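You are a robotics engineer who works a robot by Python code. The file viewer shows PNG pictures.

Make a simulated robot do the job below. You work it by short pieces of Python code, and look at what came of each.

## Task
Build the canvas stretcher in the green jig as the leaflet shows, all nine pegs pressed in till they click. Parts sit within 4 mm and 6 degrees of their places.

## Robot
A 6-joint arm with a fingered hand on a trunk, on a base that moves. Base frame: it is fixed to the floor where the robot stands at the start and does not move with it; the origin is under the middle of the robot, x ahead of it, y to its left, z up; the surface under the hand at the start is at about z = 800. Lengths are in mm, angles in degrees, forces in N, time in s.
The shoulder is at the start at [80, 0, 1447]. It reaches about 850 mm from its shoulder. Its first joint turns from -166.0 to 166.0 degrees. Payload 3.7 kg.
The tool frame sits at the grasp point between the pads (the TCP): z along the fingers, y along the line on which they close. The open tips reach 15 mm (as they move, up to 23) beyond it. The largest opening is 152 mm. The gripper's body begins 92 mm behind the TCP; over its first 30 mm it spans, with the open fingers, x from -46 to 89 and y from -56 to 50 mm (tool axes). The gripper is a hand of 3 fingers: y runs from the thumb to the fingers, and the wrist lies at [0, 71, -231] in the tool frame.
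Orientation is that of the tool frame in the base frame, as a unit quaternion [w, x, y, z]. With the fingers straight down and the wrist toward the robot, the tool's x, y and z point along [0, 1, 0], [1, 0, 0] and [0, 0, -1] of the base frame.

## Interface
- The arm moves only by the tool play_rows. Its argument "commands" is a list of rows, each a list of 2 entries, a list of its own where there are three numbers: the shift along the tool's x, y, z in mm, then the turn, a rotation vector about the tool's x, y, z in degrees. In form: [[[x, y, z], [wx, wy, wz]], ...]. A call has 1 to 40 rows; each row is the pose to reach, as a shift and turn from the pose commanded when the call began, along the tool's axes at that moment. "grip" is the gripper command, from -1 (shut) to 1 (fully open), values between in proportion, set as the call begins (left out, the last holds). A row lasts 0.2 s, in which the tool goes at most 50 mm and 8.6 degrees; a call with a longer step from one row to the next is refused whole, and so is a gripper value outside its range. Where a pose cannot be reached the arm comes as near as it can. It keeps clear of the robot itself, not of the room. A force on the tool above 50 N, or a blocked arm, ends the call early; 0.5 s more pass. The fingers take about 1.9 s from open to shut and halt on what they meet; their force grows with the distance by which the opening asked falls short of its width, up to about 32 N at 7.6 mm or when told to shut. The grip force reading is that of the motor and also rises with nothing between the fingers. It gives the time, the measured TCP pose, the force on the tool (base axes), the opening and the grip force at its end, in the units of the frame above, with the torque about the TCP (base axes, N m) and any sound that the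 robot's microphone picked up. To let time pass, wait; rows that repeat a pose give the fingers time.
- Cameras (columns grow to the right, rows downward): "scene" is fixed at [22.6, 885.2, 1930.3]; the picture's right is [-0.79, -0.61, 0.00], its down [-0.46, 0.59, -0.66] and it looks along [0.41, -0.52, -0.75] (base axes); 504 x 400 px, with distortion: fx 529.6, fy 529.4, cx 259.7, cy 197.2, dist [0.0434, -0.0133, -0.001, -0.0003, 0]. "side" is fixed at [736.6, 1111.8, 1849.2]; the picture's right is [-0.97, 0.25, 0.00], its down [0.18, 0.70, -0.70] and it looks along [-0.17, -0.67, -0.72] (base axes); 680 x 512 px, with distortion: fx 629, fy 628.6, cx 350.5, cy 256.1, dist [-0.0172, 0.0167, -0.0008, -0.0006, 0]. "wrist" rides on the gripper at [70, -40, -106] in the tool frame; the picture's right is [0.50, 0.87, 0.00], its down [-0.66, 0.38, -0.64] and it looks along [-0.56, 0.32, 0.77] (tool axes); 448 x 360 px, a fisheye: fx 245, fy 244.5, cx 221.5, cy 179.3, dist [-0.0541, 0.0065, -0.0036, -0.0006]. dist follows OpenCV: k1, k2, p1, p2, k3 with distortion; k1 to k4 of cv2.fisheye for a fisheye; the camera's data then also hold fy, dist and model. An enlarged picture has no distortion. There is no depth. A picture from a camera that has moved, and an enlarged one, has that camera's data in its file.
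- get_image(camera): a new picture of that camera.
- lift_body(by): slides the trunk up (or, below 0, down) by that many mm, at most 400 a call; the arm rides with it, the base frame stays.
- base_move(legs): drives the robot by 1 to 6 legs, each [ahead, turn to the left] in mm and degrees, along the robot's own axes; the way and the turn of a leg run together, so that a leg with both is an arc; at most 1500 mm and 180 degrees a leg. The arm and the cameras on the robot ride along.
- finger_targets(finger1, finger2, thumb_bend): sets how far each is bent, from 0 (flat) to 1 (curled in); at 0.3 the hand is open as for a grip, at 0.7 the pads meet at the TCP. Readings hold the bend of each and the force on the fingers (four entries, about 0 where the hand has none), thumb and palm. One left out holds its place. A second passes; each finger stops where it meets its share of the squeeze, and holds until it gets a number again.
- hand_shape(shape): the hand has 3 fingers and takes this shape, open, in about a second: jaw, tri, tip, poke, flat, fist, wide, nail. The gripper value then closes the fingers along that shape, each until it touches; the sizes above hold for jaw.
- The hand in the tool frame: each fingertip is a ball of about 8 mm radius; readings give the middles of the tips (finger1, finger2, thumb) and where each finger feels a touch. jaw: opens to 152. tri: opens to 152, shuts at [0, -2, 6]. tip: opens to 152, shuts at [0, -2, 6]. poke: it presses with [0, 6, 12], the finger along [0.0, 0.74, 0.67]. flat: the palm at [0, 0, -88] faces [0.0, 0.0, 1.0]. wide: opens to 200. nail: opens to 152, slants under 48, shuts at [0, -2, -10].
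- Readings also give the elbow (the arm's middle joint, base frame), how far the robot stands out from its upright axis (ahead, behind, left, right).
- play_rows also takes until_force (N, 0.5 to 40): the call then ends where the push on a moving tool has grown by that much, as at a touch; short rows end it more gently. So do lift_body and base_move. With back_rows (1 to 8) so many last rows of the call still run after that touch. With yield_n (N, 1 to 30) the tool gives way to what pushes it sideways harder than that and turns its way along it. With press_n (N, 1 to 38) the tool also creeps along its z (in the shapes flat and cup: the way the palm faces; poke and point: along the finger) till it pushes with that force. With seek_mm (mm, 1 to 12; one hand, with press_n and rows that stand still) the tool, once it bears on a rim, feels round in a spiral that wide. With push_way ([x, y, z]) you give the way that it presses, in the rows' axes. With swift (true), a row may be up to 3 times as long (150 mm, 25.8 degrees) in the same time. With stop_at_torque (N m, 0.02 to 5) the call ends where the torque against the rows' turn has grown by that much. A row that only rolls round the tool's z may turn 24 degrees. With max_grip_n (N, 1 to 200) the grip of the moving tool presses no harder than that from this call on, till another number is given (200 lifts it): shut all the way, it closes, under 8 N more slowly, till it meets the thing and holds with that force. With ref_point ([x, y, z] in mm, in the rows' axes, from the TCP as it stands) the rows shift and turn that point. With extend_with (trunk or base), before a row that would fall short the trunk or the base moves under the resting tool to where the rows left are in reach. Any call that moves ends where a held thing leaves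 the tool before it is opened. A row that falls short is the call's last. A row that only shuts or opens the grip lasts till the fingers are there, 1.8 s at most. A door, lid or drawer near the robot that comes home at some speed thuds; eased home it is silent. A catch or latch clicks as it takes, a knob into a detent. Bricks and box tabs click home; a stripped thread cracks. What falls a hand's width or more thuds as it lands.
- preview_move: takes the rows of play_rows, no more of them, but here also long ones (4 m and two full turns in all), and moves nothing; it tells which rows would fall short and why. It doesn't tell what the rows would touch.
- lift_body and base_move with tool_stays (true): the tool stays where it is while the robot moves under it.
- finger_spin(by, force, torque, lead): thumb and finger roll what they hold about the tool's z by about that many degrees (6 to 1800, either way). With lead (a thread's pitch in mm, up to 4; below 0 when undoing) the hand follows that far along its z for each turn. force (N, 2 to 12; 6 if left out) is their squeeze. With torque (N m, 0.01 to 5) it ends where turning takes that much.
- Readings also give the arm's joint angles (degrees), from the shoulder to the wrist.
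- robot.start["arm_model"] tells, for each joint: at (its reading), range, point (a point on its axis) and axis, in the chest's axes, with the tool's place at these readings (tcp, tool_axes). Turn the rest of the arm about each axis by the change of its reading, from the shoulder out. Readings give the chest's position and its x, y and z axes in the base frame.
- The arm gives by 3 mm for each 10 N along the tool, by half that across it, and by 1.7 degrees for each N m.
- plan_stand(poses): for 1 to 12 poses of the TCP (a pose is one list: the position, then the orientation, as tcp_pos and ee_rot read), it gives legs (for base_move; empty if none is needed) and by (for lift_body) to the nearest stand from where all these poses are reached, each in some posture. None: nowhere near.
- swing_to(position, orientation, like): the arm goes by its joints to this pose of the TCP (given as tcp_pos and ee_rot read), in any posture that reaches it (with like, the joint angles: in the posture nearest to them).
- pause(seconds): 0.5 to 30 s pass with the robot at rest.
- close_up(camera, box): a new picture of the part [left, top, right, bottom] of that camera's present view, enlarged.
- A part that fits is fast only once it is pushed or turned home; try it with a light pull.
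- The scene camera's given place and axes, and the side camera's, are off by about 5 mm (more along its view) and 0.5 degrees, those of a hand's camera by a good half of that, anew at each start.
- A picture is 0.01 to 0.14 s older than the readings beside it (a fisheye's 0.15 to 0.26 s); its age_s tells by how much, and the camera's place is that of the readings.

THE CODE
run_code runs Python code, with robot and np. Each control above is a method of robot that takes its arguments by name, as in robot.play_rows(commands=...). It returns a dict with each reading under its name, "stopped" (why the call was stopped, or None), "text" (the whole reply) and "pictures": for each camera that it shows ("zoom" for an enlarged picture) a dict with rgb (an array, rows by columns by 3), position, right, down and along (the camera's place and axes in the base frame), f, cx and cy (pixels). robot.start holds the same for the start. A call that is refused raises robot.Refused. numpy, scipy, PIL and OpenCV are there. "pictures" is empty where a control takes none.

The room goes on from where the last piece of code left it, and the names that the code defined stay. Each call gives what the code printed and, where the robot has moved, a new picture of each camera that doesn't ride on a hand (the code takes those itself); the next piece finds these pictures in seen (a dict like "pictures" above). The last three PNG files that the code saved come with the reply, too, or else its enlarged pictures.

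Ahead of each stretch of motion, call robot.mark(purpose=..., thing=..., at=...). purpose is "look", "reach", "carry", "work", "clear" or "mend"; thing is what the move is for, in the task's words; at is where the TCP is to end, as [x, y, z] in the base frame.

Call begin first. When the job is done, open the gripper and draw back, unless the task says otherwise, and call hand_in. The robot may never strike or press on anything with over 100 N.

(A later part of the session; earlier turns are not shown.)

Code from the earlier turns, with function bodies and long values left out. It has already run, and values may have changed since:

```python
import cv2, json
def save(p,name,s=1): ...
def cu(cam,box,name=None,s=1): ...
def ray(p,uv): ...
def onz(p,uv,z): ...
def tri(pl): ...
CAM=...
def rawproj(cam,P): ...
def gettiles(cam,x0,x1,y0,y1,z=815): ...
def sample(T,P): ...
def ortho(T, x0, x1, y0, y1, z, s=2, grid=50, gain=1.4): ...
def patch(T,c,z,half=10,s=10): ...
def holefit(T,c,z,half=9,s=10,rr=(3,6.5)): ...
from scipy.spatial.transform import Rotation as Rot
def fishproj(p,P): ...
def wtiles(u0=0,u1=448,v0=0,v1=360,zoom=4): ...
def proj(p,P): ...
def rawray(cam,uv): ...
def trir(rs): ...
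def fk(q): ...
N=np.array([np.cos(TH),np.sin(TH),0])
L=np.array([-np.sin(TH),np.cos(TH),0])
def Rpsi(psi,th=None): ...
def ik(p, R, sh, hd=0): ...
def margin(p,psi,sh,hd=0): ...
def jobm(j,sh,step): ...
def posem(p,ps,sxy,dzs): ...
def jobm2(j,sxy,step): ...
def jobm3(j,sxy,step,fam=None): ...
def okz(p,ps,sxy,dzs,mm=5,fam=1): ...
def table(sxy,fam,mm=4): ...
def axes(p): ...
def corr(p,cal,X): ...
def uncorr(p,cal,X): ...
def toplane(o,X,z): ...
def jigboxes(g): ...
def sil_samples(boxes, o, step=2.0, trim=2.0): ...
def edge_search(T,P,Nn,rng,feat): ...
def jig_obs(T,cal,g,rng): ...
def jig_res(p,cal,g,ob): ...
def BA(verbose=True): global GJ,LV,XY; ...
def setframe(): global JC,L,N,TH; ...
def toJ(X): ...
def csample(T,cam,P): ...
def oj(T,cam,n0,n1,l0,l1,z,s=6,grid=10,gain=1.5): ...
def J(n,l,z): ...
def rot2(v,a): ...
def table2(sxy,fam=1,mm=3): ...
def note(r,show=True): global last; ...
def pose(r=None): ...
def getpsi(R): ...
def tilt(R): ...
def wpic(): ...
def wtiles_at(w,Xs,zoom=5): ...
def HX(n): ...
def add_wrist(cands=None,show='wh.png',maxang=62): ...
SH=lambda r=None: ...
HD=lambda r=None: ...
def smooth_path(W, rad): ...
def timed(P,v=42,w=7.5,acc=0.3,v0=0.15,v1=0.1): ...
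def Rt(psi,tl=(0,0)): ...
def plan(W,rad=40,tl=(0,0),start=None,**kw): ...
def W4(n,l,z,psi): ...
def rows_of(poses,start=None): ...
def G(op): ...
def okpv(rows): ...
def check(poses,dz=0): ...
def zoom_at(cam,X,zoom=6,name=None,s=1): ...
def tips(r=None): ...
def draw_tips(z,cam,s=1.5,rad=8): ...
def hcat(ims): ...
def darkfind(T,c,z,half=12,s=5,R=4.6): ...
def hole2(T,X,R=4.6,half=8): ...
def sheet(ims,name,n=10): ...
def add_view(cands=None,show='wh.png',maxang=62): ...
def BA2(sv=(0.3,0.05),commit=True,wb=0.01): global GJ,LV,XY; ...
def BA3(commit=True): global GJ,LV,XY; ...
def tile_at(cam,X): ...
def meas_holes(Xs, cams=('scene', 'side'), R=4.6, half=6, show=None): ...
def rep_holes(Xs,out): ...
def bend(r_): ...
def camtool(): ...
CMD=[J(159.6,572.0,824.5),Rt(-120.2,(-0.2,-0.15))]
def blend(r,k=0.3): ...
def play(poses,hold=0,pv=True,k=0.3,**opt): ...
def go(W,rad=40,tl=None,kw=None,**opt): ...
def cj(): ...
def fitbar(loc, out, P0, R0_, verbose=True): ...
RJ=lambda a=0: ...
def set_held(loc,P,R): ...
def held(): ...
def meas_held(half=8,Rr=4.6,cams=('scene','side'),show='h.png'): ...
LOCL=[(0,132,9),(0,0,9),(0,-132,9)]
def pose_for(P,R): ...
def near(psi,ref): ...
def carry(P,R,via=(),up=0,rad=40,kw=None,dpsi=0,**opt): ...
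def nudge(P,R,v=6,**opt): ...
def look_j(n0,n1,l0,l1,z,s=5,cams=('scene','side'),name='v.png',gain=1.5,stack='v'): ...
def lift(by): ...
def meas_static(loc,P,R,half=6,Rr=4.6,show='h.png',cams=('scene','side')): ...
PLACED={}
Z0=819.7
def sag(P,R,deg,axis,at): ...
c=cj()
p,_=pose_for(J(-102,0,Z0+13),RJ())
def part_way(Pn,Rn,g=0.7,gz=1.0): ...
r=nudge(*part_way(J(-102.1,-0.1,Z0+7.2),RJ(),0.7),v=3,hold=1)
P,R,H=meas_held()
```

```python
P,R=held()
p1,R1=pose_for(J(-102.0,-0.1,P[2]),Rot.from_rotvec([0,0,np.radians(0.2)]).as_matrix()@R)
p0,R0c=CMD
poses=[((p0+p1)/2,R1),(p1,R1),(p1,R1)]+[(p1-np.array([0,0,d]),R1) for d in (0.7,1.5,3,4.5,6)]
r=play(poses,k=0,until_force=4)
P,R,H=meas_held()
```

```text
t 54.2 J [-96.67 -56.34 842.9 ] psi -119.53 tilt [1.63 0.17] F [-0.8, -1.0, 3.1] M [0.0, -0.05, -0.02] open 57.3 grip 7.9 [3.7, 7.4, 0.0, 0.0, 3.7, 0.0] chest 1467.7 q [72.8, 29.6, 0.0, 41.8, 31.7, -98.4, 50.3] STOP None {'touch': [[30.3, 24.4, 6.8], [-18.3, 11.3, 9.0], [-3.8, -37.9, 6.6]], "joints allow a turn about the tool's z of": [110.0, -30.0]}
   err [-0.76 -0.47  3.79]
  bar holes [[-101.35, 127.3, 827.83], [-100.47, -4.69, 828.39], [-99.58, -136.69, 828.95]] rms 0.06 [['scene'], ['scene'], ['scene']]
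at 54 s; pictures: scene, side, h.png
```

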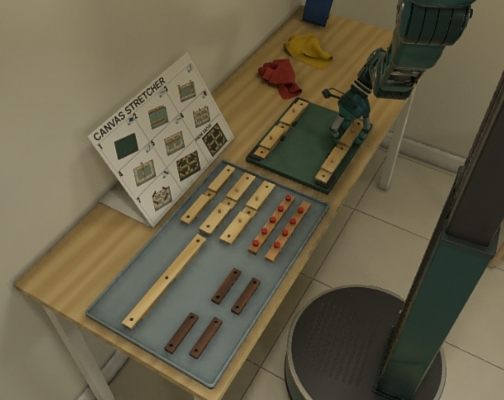

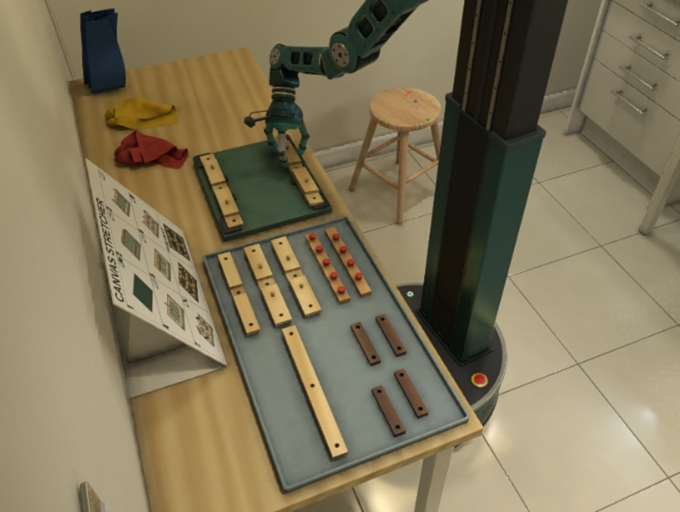

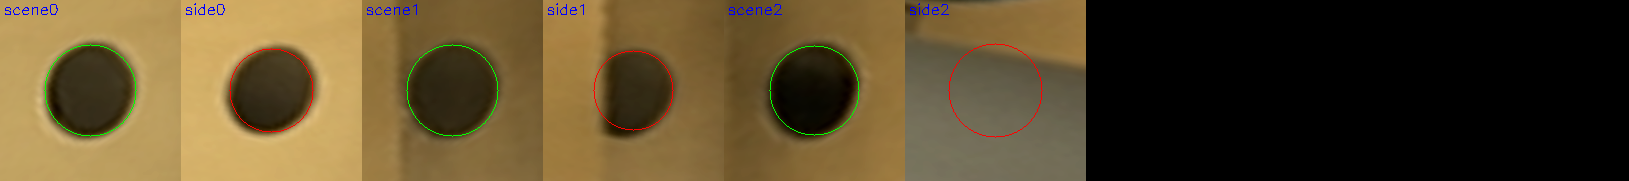

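```python
def hole2(T,X,R=4.6,half=8):
    c_,sc=darkfind(T,X[:2],X[2],half,R=R);c2,R_,im=holefit(T,c_,X[2],rr=(3.0,6.2))
    ok=sc>0.55 and abs(R_-R+0.1)<0.45 and np.linalg.norm(c2-c_)<0.7
    im=np.clip(im*1.2,0,255).astype(np.uint8).copy();cv2.circle(im,(90,90),int(R_*10),(0,255,0) if ok else (255,0,0),1)
    return np.r_[c2,X[2]],ok,im
Xs=[J(-102,d,832) for d in (132,0,-132)]
out=meas_holes(Xs,half=8,show='h.png');rep_holes(Xs,out)
look_j(-145,-65,-170,170,Z0+6)
w=wpic();T=wtiles(40,420,60,260,3.2);save(oj(T,'wrist',-135,-55,-170,170,Z0+6,s=5,gain=1.5),'w.png')
```

```text
pred [-102.  132.  832.]  scene [-102.79  131.2 ] side [-103.7   130.93]  TRI [-103.22  132.41  833.32]
  pred [-102.   -0.  832.]  scene [-101.75   -0.83] side [-102.5    -1.73]  TRI [-1.0205e+02  1.1000e-01  8.3320e+02]
  pred [-102. -132.  832.]  scene [-100.51 -133.24]
at 54 s; pictures: h.png, v.png, w.png
```

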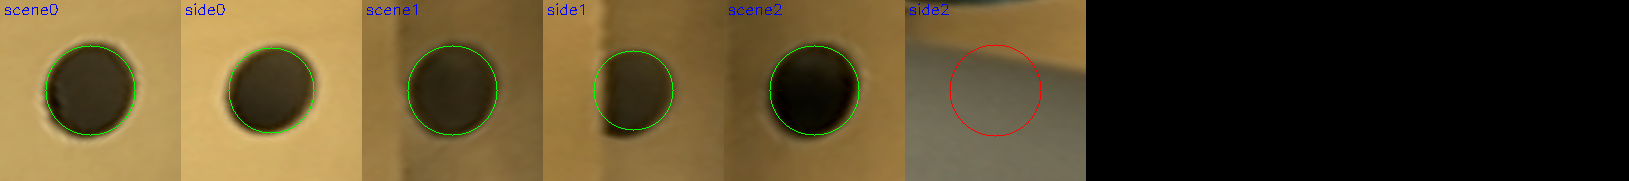

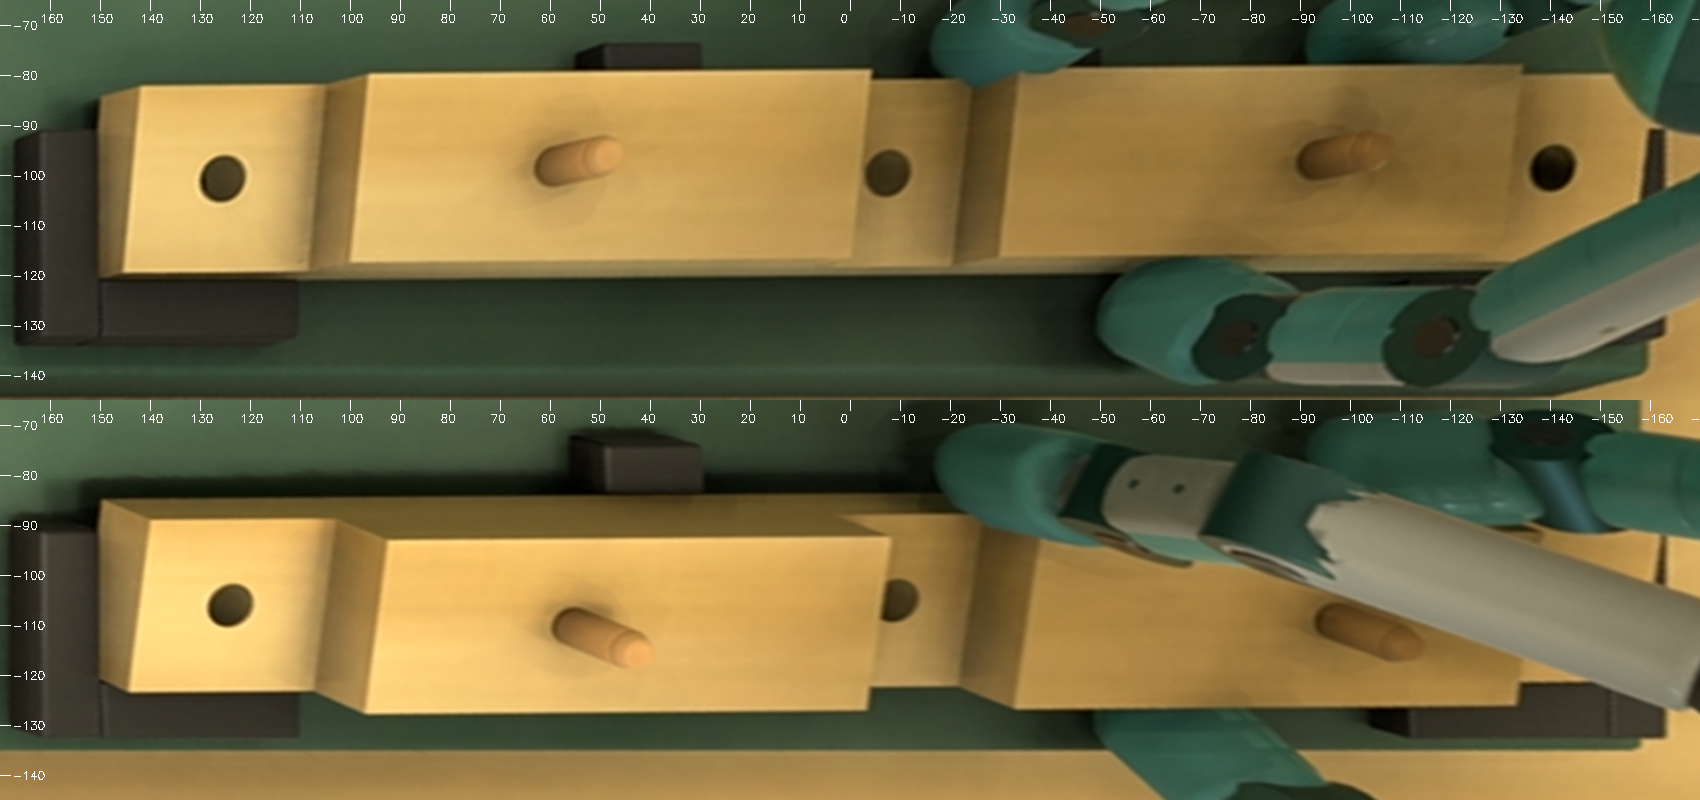

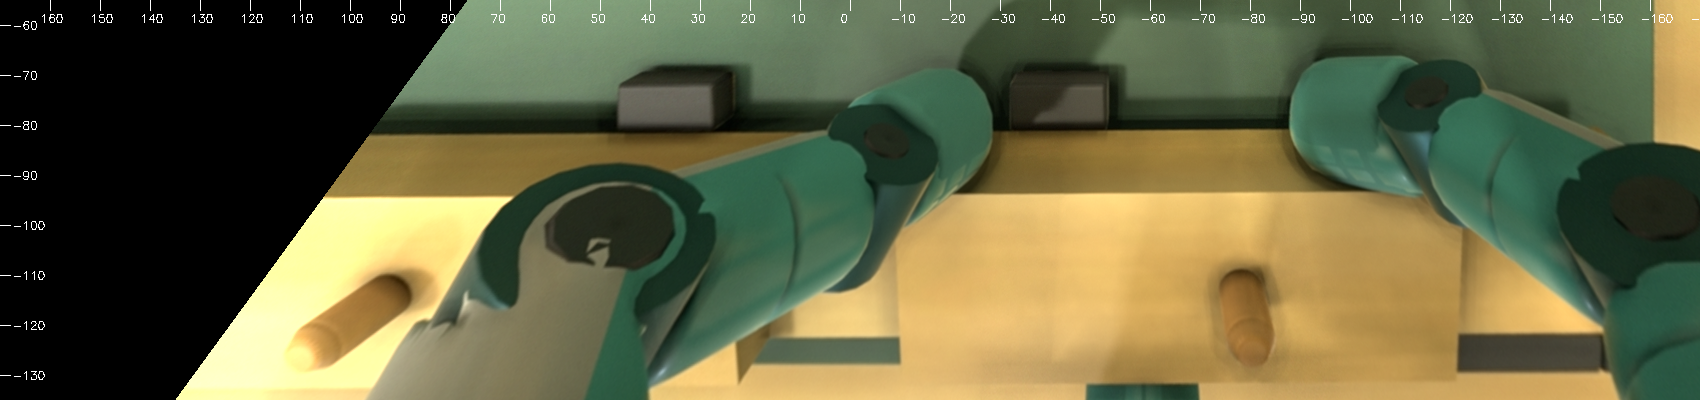

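```python
p0,R0c=CMD
def yawR(R,a): return Rot.from_euler('z',a,degrees=True).as_matrix()@R
poses=[(p0-N*1.0+[0,0,0.5],yawR(R0c,-0.2)),(p0-N*2.0+[0,0,0.5],yawR(R0c,-0.4)),(p0-N*2.6+[0,0,0.3],yawR(R0c,-0.45)),(p0-N*2.6-[0,0,0.5],yawR(R0c,-0.45))]
r=play(poses,k=0,hold=1)
Xs=[J(-102,d,829) for d in (132,0,-132)]
out=meas_holes(Xs,half=8,show='h.png');rep_holes(Xs,out);
```

```text
t 55.3 J [-98.31 -55.81 840.5 ] psi -120.01 tilt [1.34 0.02] F [3.7, -1.1, -0.3] M [-0.03, -0.02, -0.03] open 57.8 grip 8.3 [4.6, 6.6, 0.1, 0.0, 5.4, 0.0] chest 1467.9 q [73.2, 28.7, 0.0, 43.2, 31.8, -98.6, 50.5] STOP None {'touch': [[31.2, 24.8, 7.1], [-17.8, 11.1, 9.2], [-4.8, -39.4, 6.8]], "joints allow a turn about the tool's z of": [110.0, -30.0]}
   err [0.2  0.06 1.89]
  pred [-102.  132.  829.]  scene [-102.39  130.98] side [-103.72  130.66]  TRI [-103.02  132.74  830.89]
  pred [-102.   -0.  829.]  scene [-102.42   -1.48] side [-103.72   -2.74]  TRI [-1.0296e+02  2.3000e-01  8.3103e+02]
  pred [-102. -132.  829.]  scene [-102.17 -134.95]
at 55 s; pictures: scene, side, h.png
```

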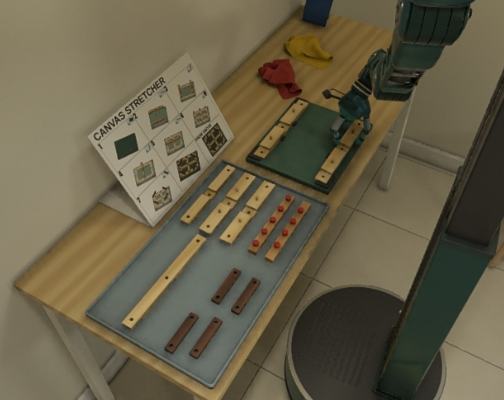

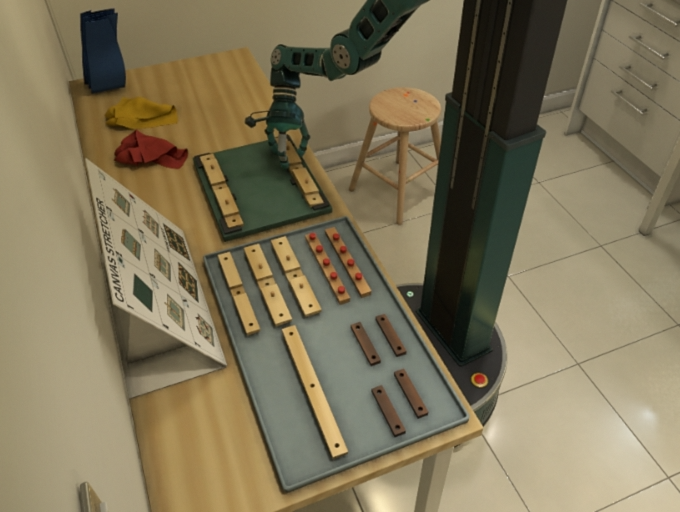

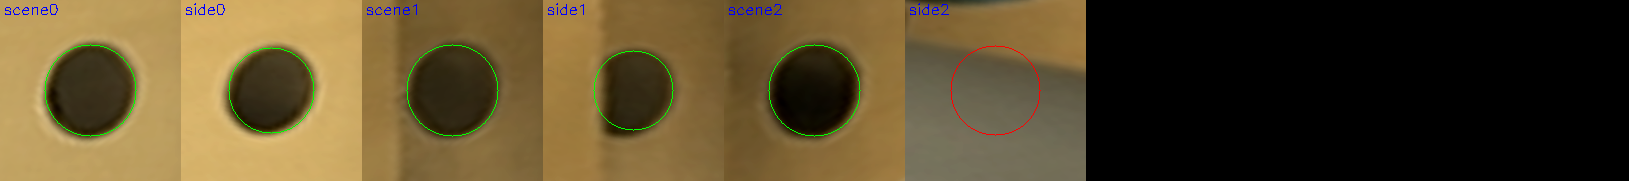

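```python
robot.mark(purpose='clear',thing='second long bar',at=(CMD[0]+N*5+[0,0,60]).round().tolist())
p0,R0c=CMD
r=play([(p0+N*1+[0,0,1],R0c),(p0+N*3.5+[0,0,2],R0c),(p0+N*5+[0,0,2.5],R0c)],grip=G(72),pv=False);print(toJ(tips()).round(1))
PLACED['LB']=meas_static(LOCL,J(-102,0,Z0),RJ());
```

```text
t 56.4 J [-94.2  -54.56 841.9 ] psi -120.01 tilt [1.49 0.1 ] F [0.1, 0.5, 0.3] M [-0.01, 0.01, 0.03] open 74.3 grip 0.0 [0.0, 0.0, 0.0, 0.1, 0.0, 0.0] chest 1467.1 q [72.5, 29.3, 0.0, 42.3, 32.0, -98.2, 51.1] STOP None {"joints allow a turn about the tool's z of": [110.0, -30.0]}
   err [-0.69  1.31  0.79]
[[ -70.   -98.5  833. ]
 [-132.1  -55.7  834.3]
 [ -69.9  -12.7  835.4]]
  bar holes [[-102.33, 132.56, 828.66], [-101.88, 0.57, 828.66], [-101.43, -131.43, 828.65]] rms 0.03 [['scene', 'side'], ['scene', 'side'], ['scene']]
at 56 s; pictures: scene, side, h.png
```

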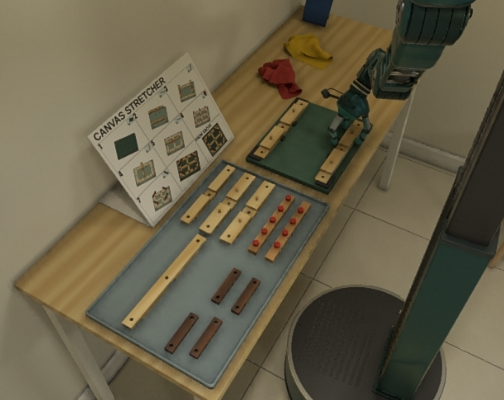

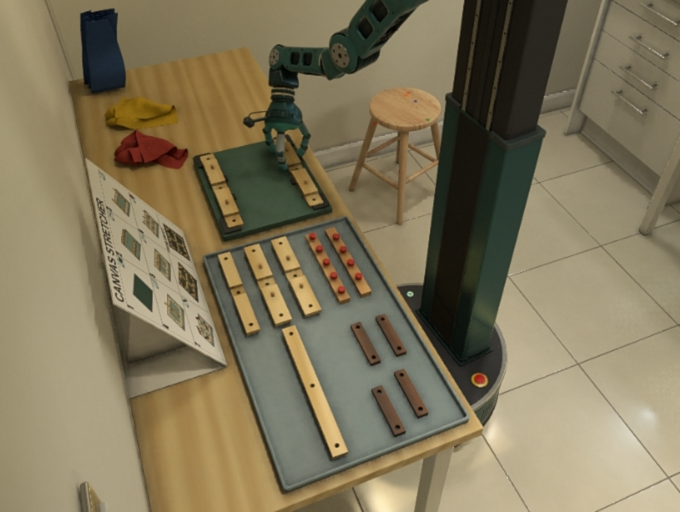

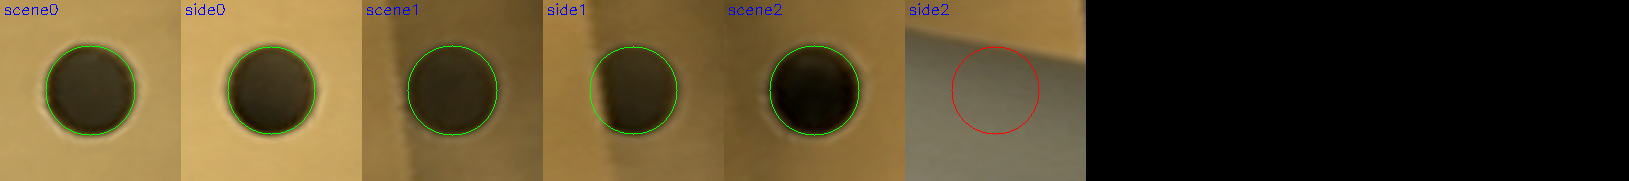

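```python
p0,R0c=CMD
robot.mark(purpose='work',thing='second long bar',at=(p0-N*7.5).round().tolist())
r=play([(p0-N*d-[0,0,0.5],R0c) for d in (2.5,4.5,6,7.2,7.8)],pv=False,k=0,until_force=3);print(toJ(tips()).round(1))
PLACED['LB']=meas_static(LOCL,J(-102,0,Z0),RJ());
```

```text
t 57.8 J [-96.46 -55.56 841.4 ] psi -120.01 tilt [ 1.45 -0.01] F [1.8, 1.1, 0.6] M [0.01, -0.03, 0.03] open 72.3 grip 0.0 [1.0, 0.0, 0.1, 0.2, 0.7, 0.1] chest 1467.1 q [73.1, 28.9, 0.0, 42.8, 31.8, -98.6, 50.6] STOP stopped in row 5: the force on the tool changed by as much as was asked; the commanded pose now lies on the row's line, as far along as the tool got {'touch': [[33.3, 26.1, 7.1], None, [-5.6, -41.2, 5.4]], "joints allow a turn about the tool's z of": [110.0, -40.0], 'stopped in row 5': "the force on the tool changed by as much as was asked; the commanded pose now lies on the row's line, as far along as the tool got"}
[[ -73.8  -94.3  833.5]
 [-141.   -55.   835.8]
 [ -73.6  -16.8  836.2]]
  bar holes [[-102.66, 132.48, 828.64], [-102.67, 0.48, 828.63], [-102.69, -131.52, 828.62]] rms 0.03 [['scene', 'side'], ['scene', 'side'], ['scene']]
at 58 s; pictures: scene, side, h.png
```

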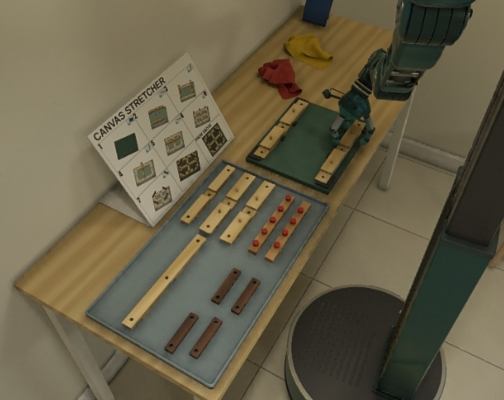

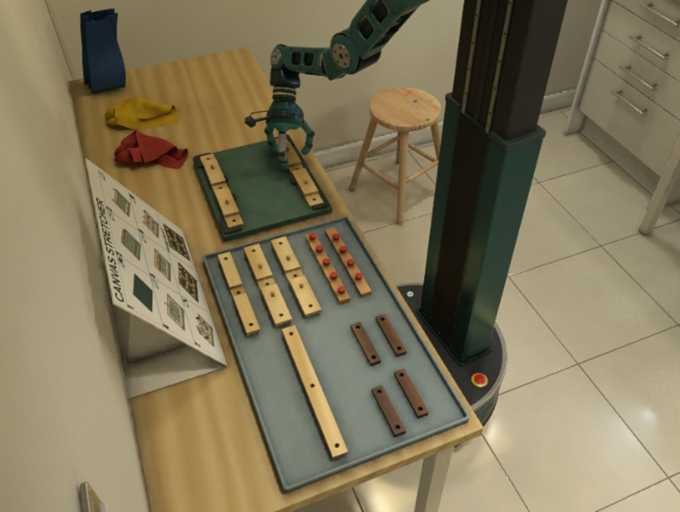

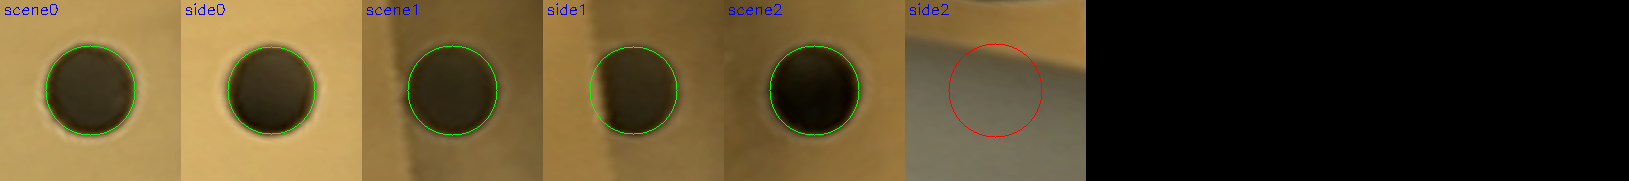

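```python
LOCS=[(0,102,18),(0,0,9),(0,-102,18)]
SBp=meas_static(LOCS,J(21,345,805.4),RJ());SAp=meas_static(LOCS,J(86,345,805.4),RJ())
c=cj();t=toJ(SBp[0])
CMD[1]=Rt(-120.0,(1.4,0.05))
robot.mark(purpose='reach',thing='first side bar',at=J(t[0]+5.5,t[1]-21,825).round().tolist())
r=go([W4(c[0]+6,c[1],c[2]+2,-120),W4(c[0]+6,c[1],895,-120),W4(t[0]+5.5,t[1]-21,885,-120),W4(t[0]+5.5,t[1]-21,848,-120)],rad=[(2,4),(20,60),(90,22)],tl=(0,0),grip=G(76),kw=dict(acc=0.15,v0=0.06,v1=0.05))
print(toJ(tips()).round(1))
r=note(robot.finger_targets(finger2=bend(37)));print(r['fingertips'],r['bend'],toJ(tips()).round(1));blend(r,0.25)
p,R=pose();save(np.vstack([hcat([draw_tips(zoom_at(c_,p+[0,0,10]),c_,s=1.3) for c_ in CAM])]),'f.png')
PLACED['LB']=meas_static(LOCL,J(-102.6,0.4,Z0),RJ());
```

```text
bar holes [[20.9, 446.91, 823.4], [20.9, 344.91, 814.37], [20.89, 242.91, 823.33]] rms 0.02 [['scene', 'side'], ['scene', 'side'], ['scene', 'side']]
  bar holes [[85.91, 446.92, 823.4], [85.88, 344.92, 814.36], [85.86, 242.92, 823.31]] rms 0.02 [['scene', 'side'], ['scene', 'side'], ['scene', 'side']]
t 61.9 J [ 23.68 321.96 850.4 ] psi -120.01 tilt [0. 0.] F [-1.0, -1.0, 0.0] M [0.04, 0.01, 0.04] open 75.8 grip 0.0 [0.0, 0.1, 0.1, 0.1, 0.0, 0.1] chest 1467.1 q [9.1, -0.4, 0.0, 88.0, 37.2, -70.9, 109.9] STOP None {"joints allow a turn about the tool's z of": [40.0, -90.0]}
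   err [-2.72 -1.96  2.4 ]
[[ 46.9 282.1 844.3]
 [-21.4 321.7 844.5]
 [ 47.6 362.4 844.4]]
t 62.8 J [ 24.15 321.69 850.5 ] psi -120.01 tilt [ 0.11 -0.04] F [-0.2, 0.4, 0.9] M [0.0, 0.0, 0.03] open 65.2 grip 0.0 [0.0, 0.1, 0.1, 0.1, 0.0, 0.0] chest 1467.1 q [9.2, -0.3, 0.0, 87.9, 37.4, -71.0, 109.9] STOP None {'mean force': [-0.02, -0.04, -0.14]}
[[40.0, 22.9, 6.1], [-34.4, 19.5, 5.8], [0.5, -47.0, 6.0]] [0.5, 0.54, 0.5] [[ 47.3 281.9 844.3]
 [-15.4 322.  844.7]
 [ 48.1 362.2 844.6]]
  bar holes [[-102.69, 132.38, 828.47], [-102.58, 0.38, 828.41], [-102.46, -131.62, 828.35]] rms 0.01 [['scene', 'side'], [], ['scene']]
at 63 s; pictures: scene, side, f.png, h.png
```

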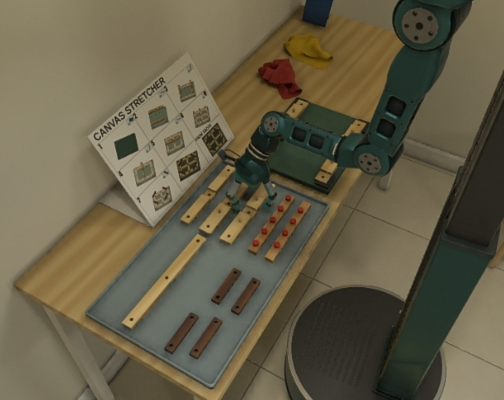

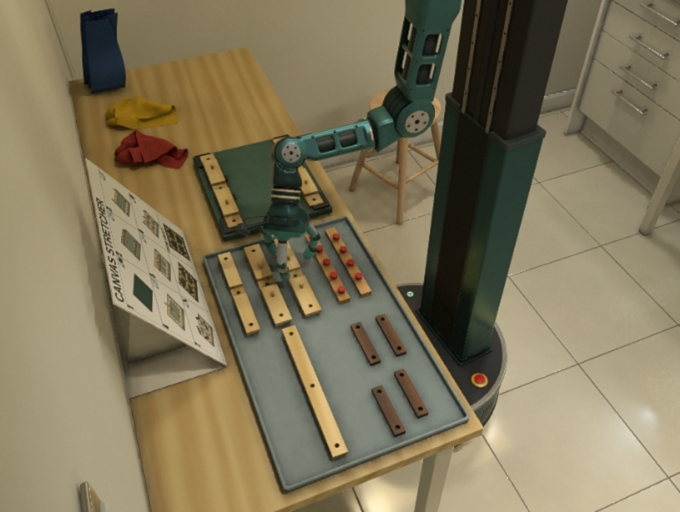

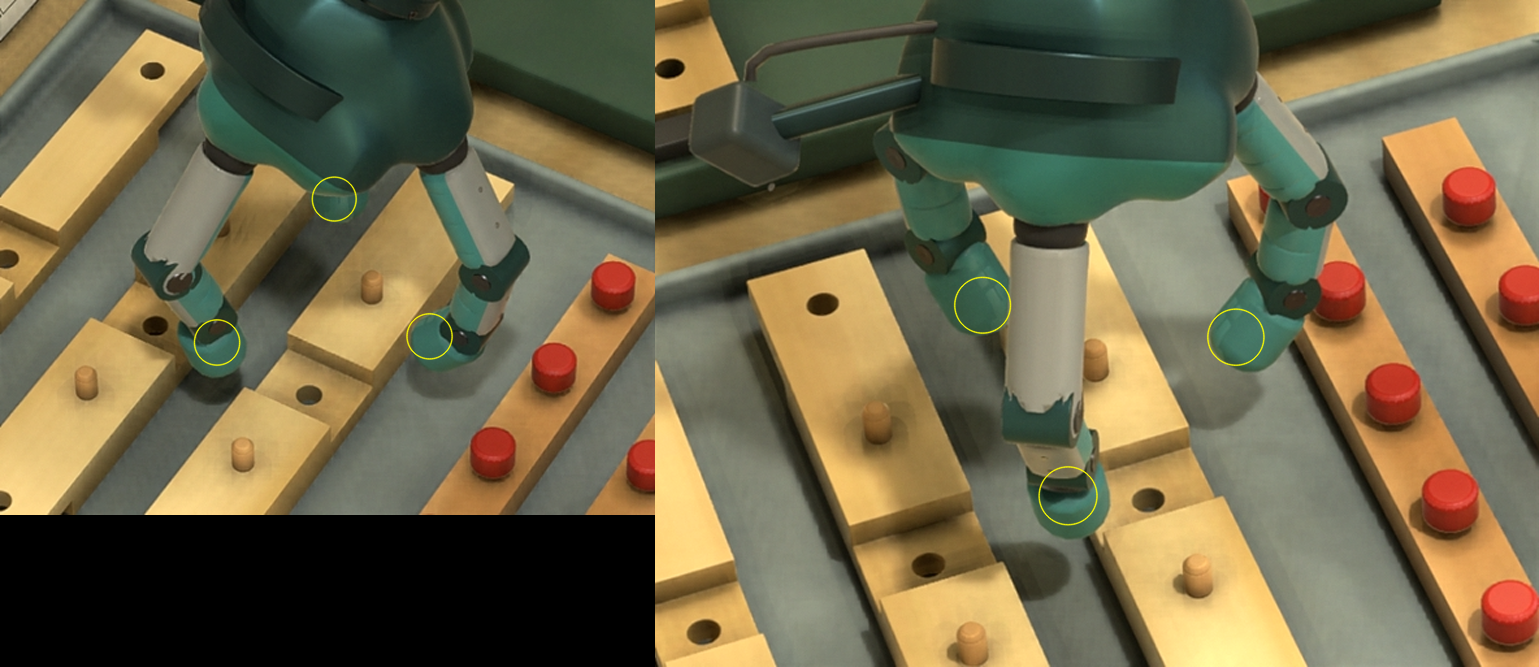

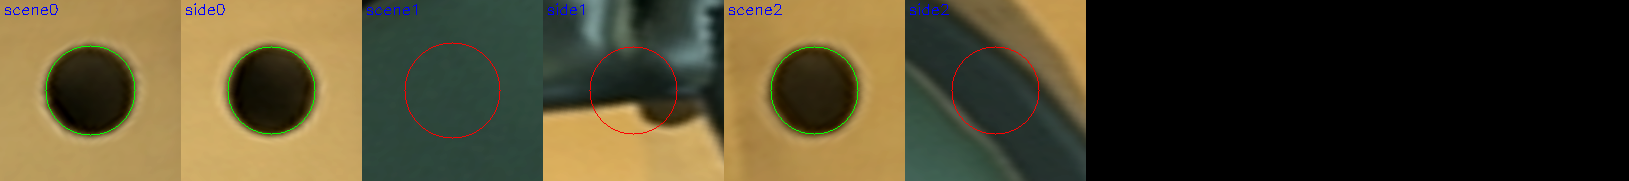

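```python
CMD[0]=J(23.9,321.8,850.4)
r=go([W4(t[0]+5.5,t[1]-21,838,-120),W4(t[0]+5.5,t[1]-21,824.7,-120)],rad=6,kw=dict(v=10,acc=0.5));print(toJ(tips()).round(1))
r=note(robot.finger_targets(finger2=0.665));print(r['fingertips'],toJ(tips()).round(1));blend(r,0.2)
P,R,H=meas_static(LOCS,SBp[0]+3*N,RJ());set_held(LOCS,P,R)
```

```text
t 64.3 J [ 27.31 325.59 824.5 ] psi -120.01 tilt [ 0.11 -0.04] F [-0.3, 0.2, 0.4] M [0.0, 0.02, -0.01] open 65.2 grip 0.1 [0.0, 0.0, 0.0, 0.0, 0.1, 0.1] chest 1467.1 q [8.5, 1.1, 0.0, 80.6, 38.6, -66.0, 106.6] STOP None {"joints allow a turn about the tool's z of": [40.0, -300.0]}
   err [ 0.91  1.68 -0.2 ]
[[ 50.5 285.8 818.3]
 [-12.2 325.9 818.7]
 [ 51.3 366.1 818.6]]
t 65.3 J [ 27.2  325.51 826.  ] psi -120.01 tilt [ 0.11 -0.04] F [-1.7, -0.1, 2.6] M [-0.05, 0.03, 0.01] open 66.9 grip 8.0 [3.8, 8.8, 0.0, 0.0, 3.9, 0.0] chest 1468.3 q [8.4, 1.1, 0.0, 80.8, 38.5, -66.2, 106.8] STOP None {'mean force': [-0.35, -0.04, 0.62], 'touch': [[34.9, 26.8, 6.5], [-15.7, 8.8, 10.1], [-4.5, -44.9, 7.2]]}
[[41.0, 23.2, 6.3], [-21.1, 12.3, 10.6], [0.5, -47.0, 6.0]] [[ 51.1 284.9 819.6]
 [  2.8 325.4 815.4]
 [ 51.1 366.  820.1]]
  bar holes [[24.49, 446.79, 823.67], [24.4, 344.8, 814.47], [24.32, 242.79, 823.27]] rms 0.00 [['scene', 'side'], ['scene', 'side'], []]
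at 65 s; pictures: scene, side, h.png
```

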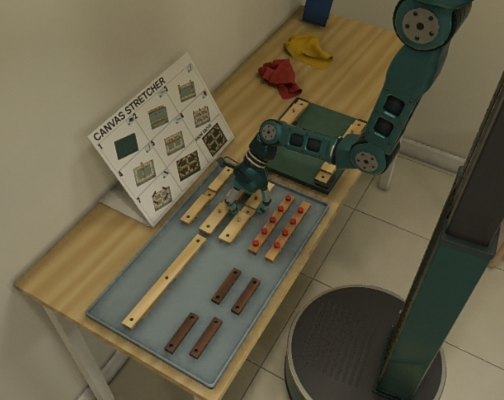

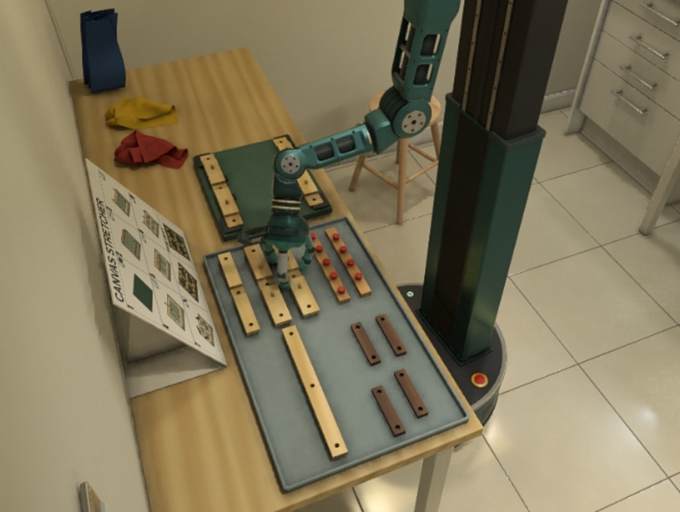

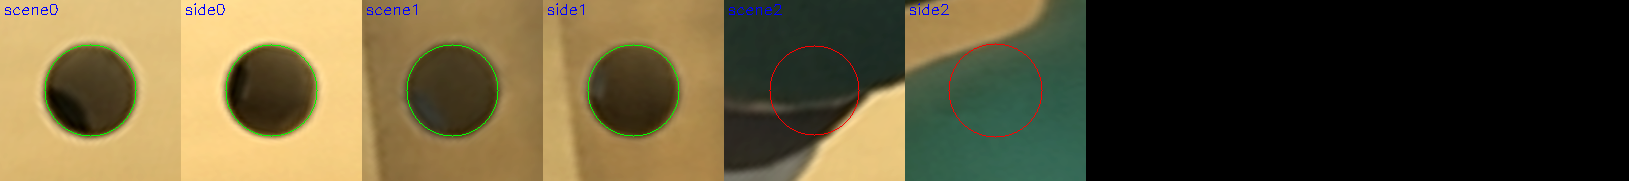

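```python
P,R=held();set_held(LOCS,*sag(P,R,-0.3,N,CMD[0]-[0,0,6]))
c=cj();TG=J(-0.7,-132.4,Z0);p,Rq=pose_for(TG,RJ(-90));pj=toJ(p)
rows,poses=plan([W4(c[0],c[1],895,-120),W4(pj[0],pj[1],895,-210),W4(pj[0],pj[1],pj[2]+14,-210)],rad=[(25,60),(70,25)],start=tuple(CMD));print(check(poses))
robot.mark(purpose='carry',thing='first side bar',at=p.round().tolist())
r=carry(TG+[0,0,14],RJ(-90),via=[W4(c[0],c[1],895,c[3])],up=40,dpsi=-90,rad=[(25,50),(60,22)],kw=dict(v=36,acc=0.16,v0=0.1,v1=0.04),hold=1);print(r['fingertips'])
P,R,H=meas_held(half=10)
```

```text
[46.8, 42.6, 37.7, 37.0, 37.3, 37.9, 38.7, 39.8, 41.4, 43.4, 44.0, 40.9, 37.4, 33.8, 24.5, 16.5, 13.2]
t 69.9 J [ -19.57 -135.53  851.2 ] psi 150.13 tilt [-0.   -0.26] F [0.0, -0.4, -0.6] M [-0.03, 0.01, 0.02] open 66.7 grip 7.7 [3.8, 7.8, 0.1, 0.1, 4.0, 0.0] chest 1467.6 q [65.6, 28.0, 0.0, 47.1, 28.2, -42.4, 135.0] STOP None {'touch': [[35.9, 26.3, 6.1], [-15.3, 9.3, 10.1], [-4.3, -44.4, 6.5]], "joints allow a turn about the tool's z of": [20.0, -30.0]}
   err [ 1.31 -0.74 -1.98]
[[41.0, 23.2, 6.3], [-21.1, 12.3, 10.6], [0.2, -46.7, 7.2]]
  bar holes [[99.91, -134.4, 848.42], [-2.13, -134.49, 839.84], [-104.09, -134.59, 849.26]] rms 0.10 [['scene', 'side'], ['side'], ['scene', 'side']]
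at 70 s; pictures: scene, side, h.png
```

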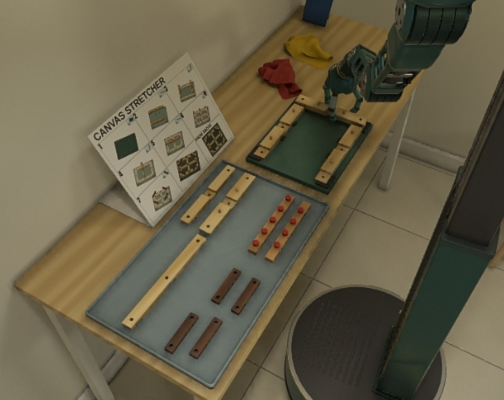

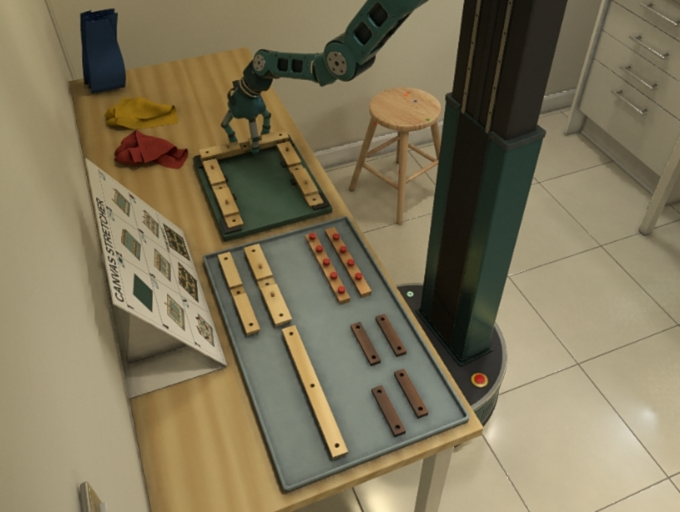

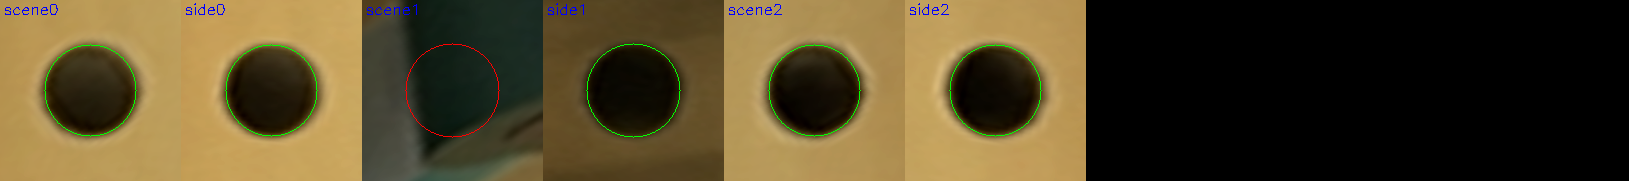

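```python
r=note(robot.pause(seconds=0.8))
P,R,H=meas_held(half=6)
```

```text
t 70.7 J [ -19.71 -135.1   851.3 ] psi 150.13 tilt [-0.   -0.26] F [0.1, 0.8, -0.2] M [-0.02, 0.01, -0.02] open 66.7 grip 7.9 [3.8, 7.9, 0.0, 0.0, 4.0, 0.1] chest 1467.6 q [65.6, 27.9, 0.0, 47.3, 28.1, -42.5, 135.1] STOP None {'mean force': [0.09, 0.01, -0.64], 'touch': [[36.6, 27.7, 5.7], [-15.9, 9.1, 9.3], [-5.2, -44.4, 7.3]]}
  bar holes [[99.88, -134.46, 848.97], [-2.15, -134.53, 840.34], [-104.12, -134.6, 849.7]] rms 0.06 [['scene', 'side'], ['side'], ['scene', 'side']]
at 71 s; pictures: scene, side, h.png
```

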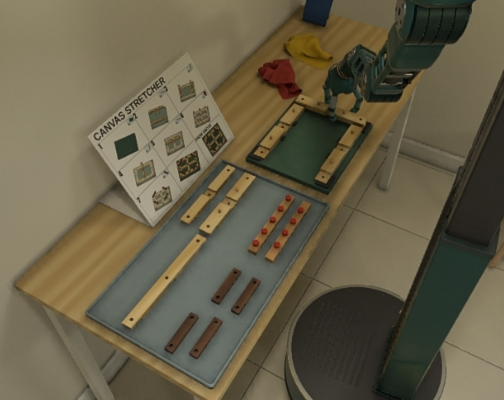

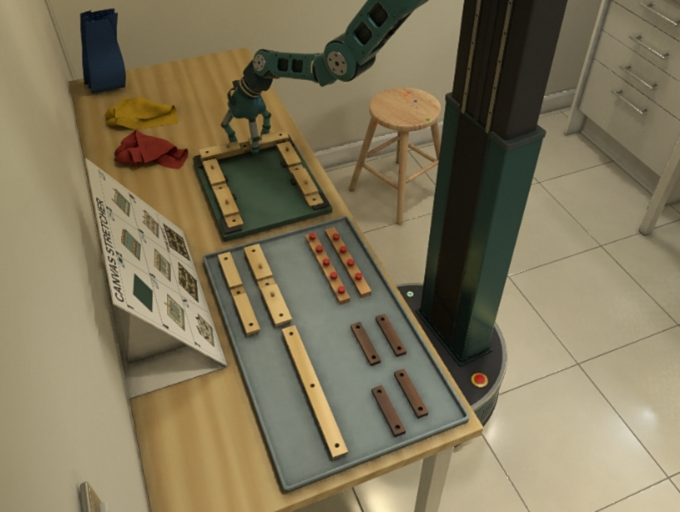

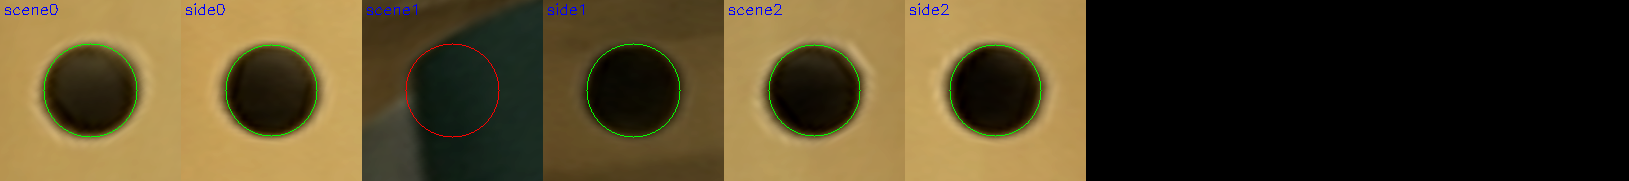

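```python
NUD=[]
def state(P,R):
    v=Rot.from_matrix(R).as_matrix();return P,R
def trim(Pn,Rn,g=0.65,gz=1.0,half=6,Rr=4.6,**opt):
    P0_,R0h=held();Pa,Ra=part_way(Pn,Rn,g,gz);q0=np.array(last['joint angles'])
    qa,_=ik(*CMD,SH(),HD());r=nudge(Pa,Ra,v=3,**opt);qb,_=ik(*CMD,SH(),HD())
    P,R,H=meas_held(half=half,Rr=Rr)
    f=lambda P_,R_:np.r_[(P_-P0_)@N,(P_-P0_)@L,(P_-P0_)[2],Rot.from_matrix(R_@R0h.T).as_rotvec(degrees=True)[2]]
    print('  asked',f(Pa,Ra).round(2),'got',f(P,R).round(2),'left',(f(Pn,Rn)-f(P,R)).round(2),'dq',None if qa is None or qb is None else (qb-qa).round(2));NUD.append((f(Pa,Ra),f(P,R)))
    return P,R,H
P,R,H=trim(J(-0.7,-132.4,Z0+10.5),RJ(-90.05),g=0.62)
```

```text
t 71.2 J [ -19.54 -134.62  851.4 ] psi 150.13 tilt [ 0.05 -0.1 ] F [-0.3, -0.2, -1.1] M [-0.01, 0.04, -0.03] open 66.7 grip 7.0 [3.8, 7.8, 0.0, 0.0, 4.1, 0.1] chest 1467.6 q [65.5, 28.0, 0.0, 47.1, 28.1, -42.3, 135.1] STOP None {'touch': [[35.9, 27.4, 6.3], [-17.1, 9.3, 10.1], [-4.3, -44.0, 7.3]], "joints allow a turn about the tool's z of": [20.0, -30.0]}
   err [ 0.07 -0.95 -0.01]
  bar holes [[100.67, -133.8, 848.53], [-1.36, -133.94, 839.87], [-103.32, -134.08, 849.21]] rms 0.09 [['scene', 'side'], ['side'], ['scene', 'side']]
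  asked [ 0.92  1.32 -1.14 -0.05] got [ 0.8   0.58 -0.47  0.04] left [ 0.69  1.54 -0.67 -0.13] dq [-0.15 -0.15  0.   -0.04  0.13  0.31  0.04]
at 71 s; pictures: scene, side, h.png
```

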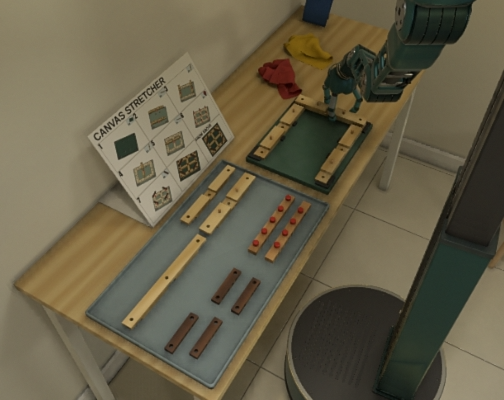

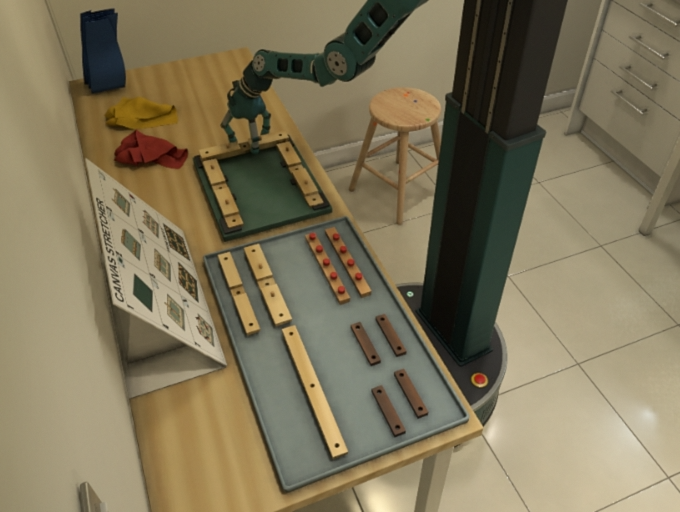

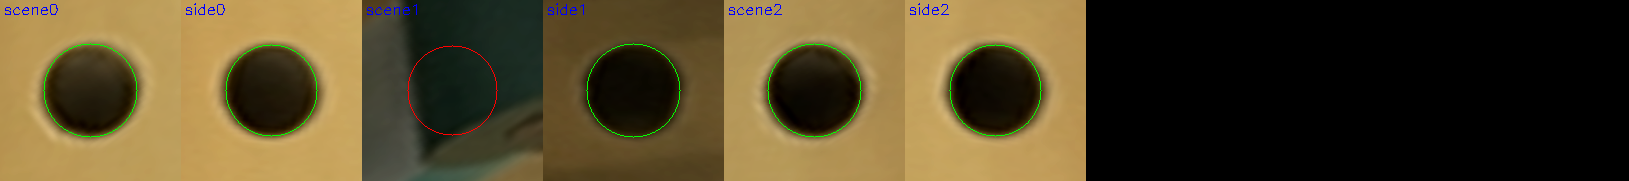

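```python
def insert(Pn,Rn,depth,uf=4,steps=(0,0.6,1.2,2,3,4.5),stp=2.0,**opt):
    P,R=held();p1,R1=pose_for(np.r_[Pn[:2],P[2]],Rn);D=P[2]-Pn[2]+depth
    ds=[d for d in steps if d<D];ds+=list(np.arange(ds[-1]+stp,D-0.5,stp))+[D]
    return play([(p1-np.array([0,0,d]),R1) for d in ds],k=0,until_force=uf,**opt)
r=insert(J(-0.7,-132.9,Z0),RJ(-90.03),1.0)
P,R,H=meas_held()
```

```text
t 73.6 J [ -18.78 -132.71  843.6 ] psi 150.13 tilt [ 0.35 -0.72] F [-0.2, -0.6, -0.4] M [-0.02, 0.02, 0.01] open 67.2 grip 7.4 [3.8, 7.7, 0.0, 0.0, 3.9, 0.1] chest 1467.5 q [65.5, 28.7, 0.0, 43.9, 30.1, -40.3, 133.2] STOP stopped in row 10: the force on the tool changed by as much as was asked; the commanded pose now lies on the row's line, as far along as the tool got {'touch': [[35.8, 27.6, 5.7], [-16.0, 9.2, 10.2], [-5.3, -43.7, 7.8]], "joints allow a turn about the tool's z of": [20.0, -30.0], 'stopped in row 10': "the force on the tool changed by as much as was asked; the commanded pose now lies on the row's line, as far along as the tool got"}
  bar holes [[101.85, -131.84, 847.71], [0.34, -132.5, 834.3], [-101.95, -133.27, 838.88]] rms 0.05 [['scene', 'side'], ['side'], ['scene', 'side']]
at 74 s; pictures: scene, side, h.png
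```

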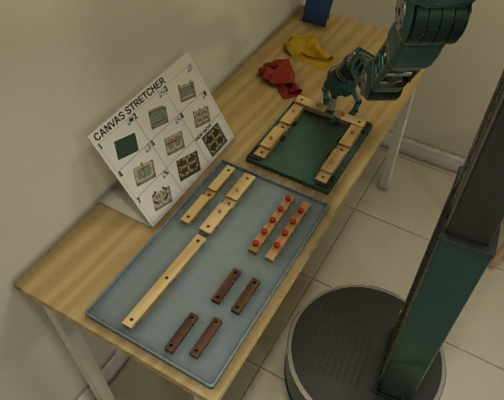

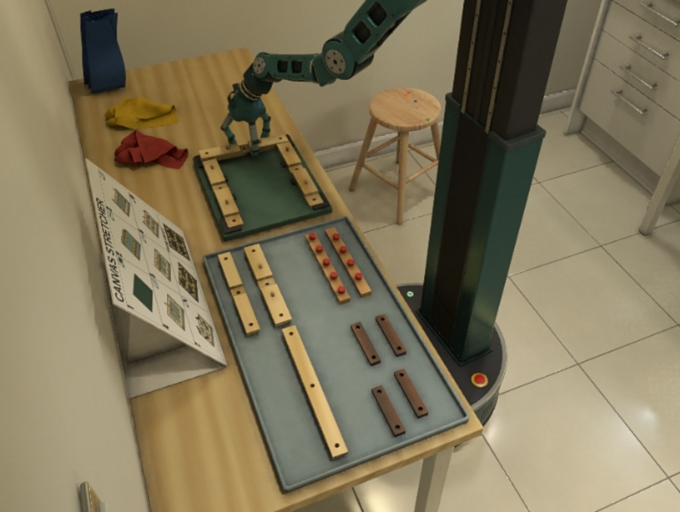

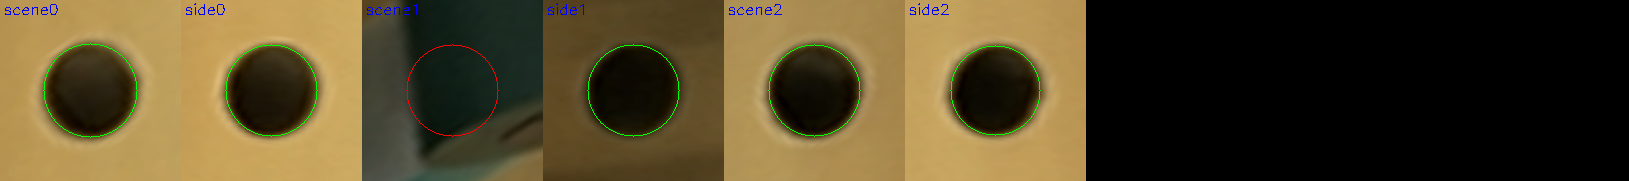

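```python
CMD[1]=Rt(150.1,(0.15,-0.3))
p0,R0c=CMD
poses=[(p0-N*a-np.array([0,0,d]),R0c) for a,d in ((0.9,0),(1.7,0),(2.3,0.3),(2.3,1.2),(2.0,2.3),(1.7,3.4))]
r=play(poses,k=0,pv=False)
P,R,H=meas_held()
```

```text
t 75.1 J [ -20.41 -132.08  841.3 ] psi 150.13 tilt [ 0.35 -0.72] F [-0.2, 0.5, 4.2] M [0.05, 0.02, 0.03] open 67.4 grip 7.2 [3.6, 8.4, 0.0, 0.0, 3.8, 0.0] chest 1467.6 q [65.6, 28.7, 0.0, 43.4, 30.6, -39.9, 132.5] STOP None {'touch': [[36.4, 26.8, 5.9], [-16.1, 9.9, 9.6], [-4.6, -44.2, 7.9]], "joints allow a turn about the tool's z of": [20.0, -30.0]}
   err [0.07 0.63 1.1 ]
  bar holes [[100.1, -131.06, 847.14], [-1.43, -131.34, 833.8], [-103.72, -131.67, 838.45]] rms 0.04 [['scene', 'side'], ['side'], ['scene', 'side']]
at 75 s; pictures: scene, side, h.png
```

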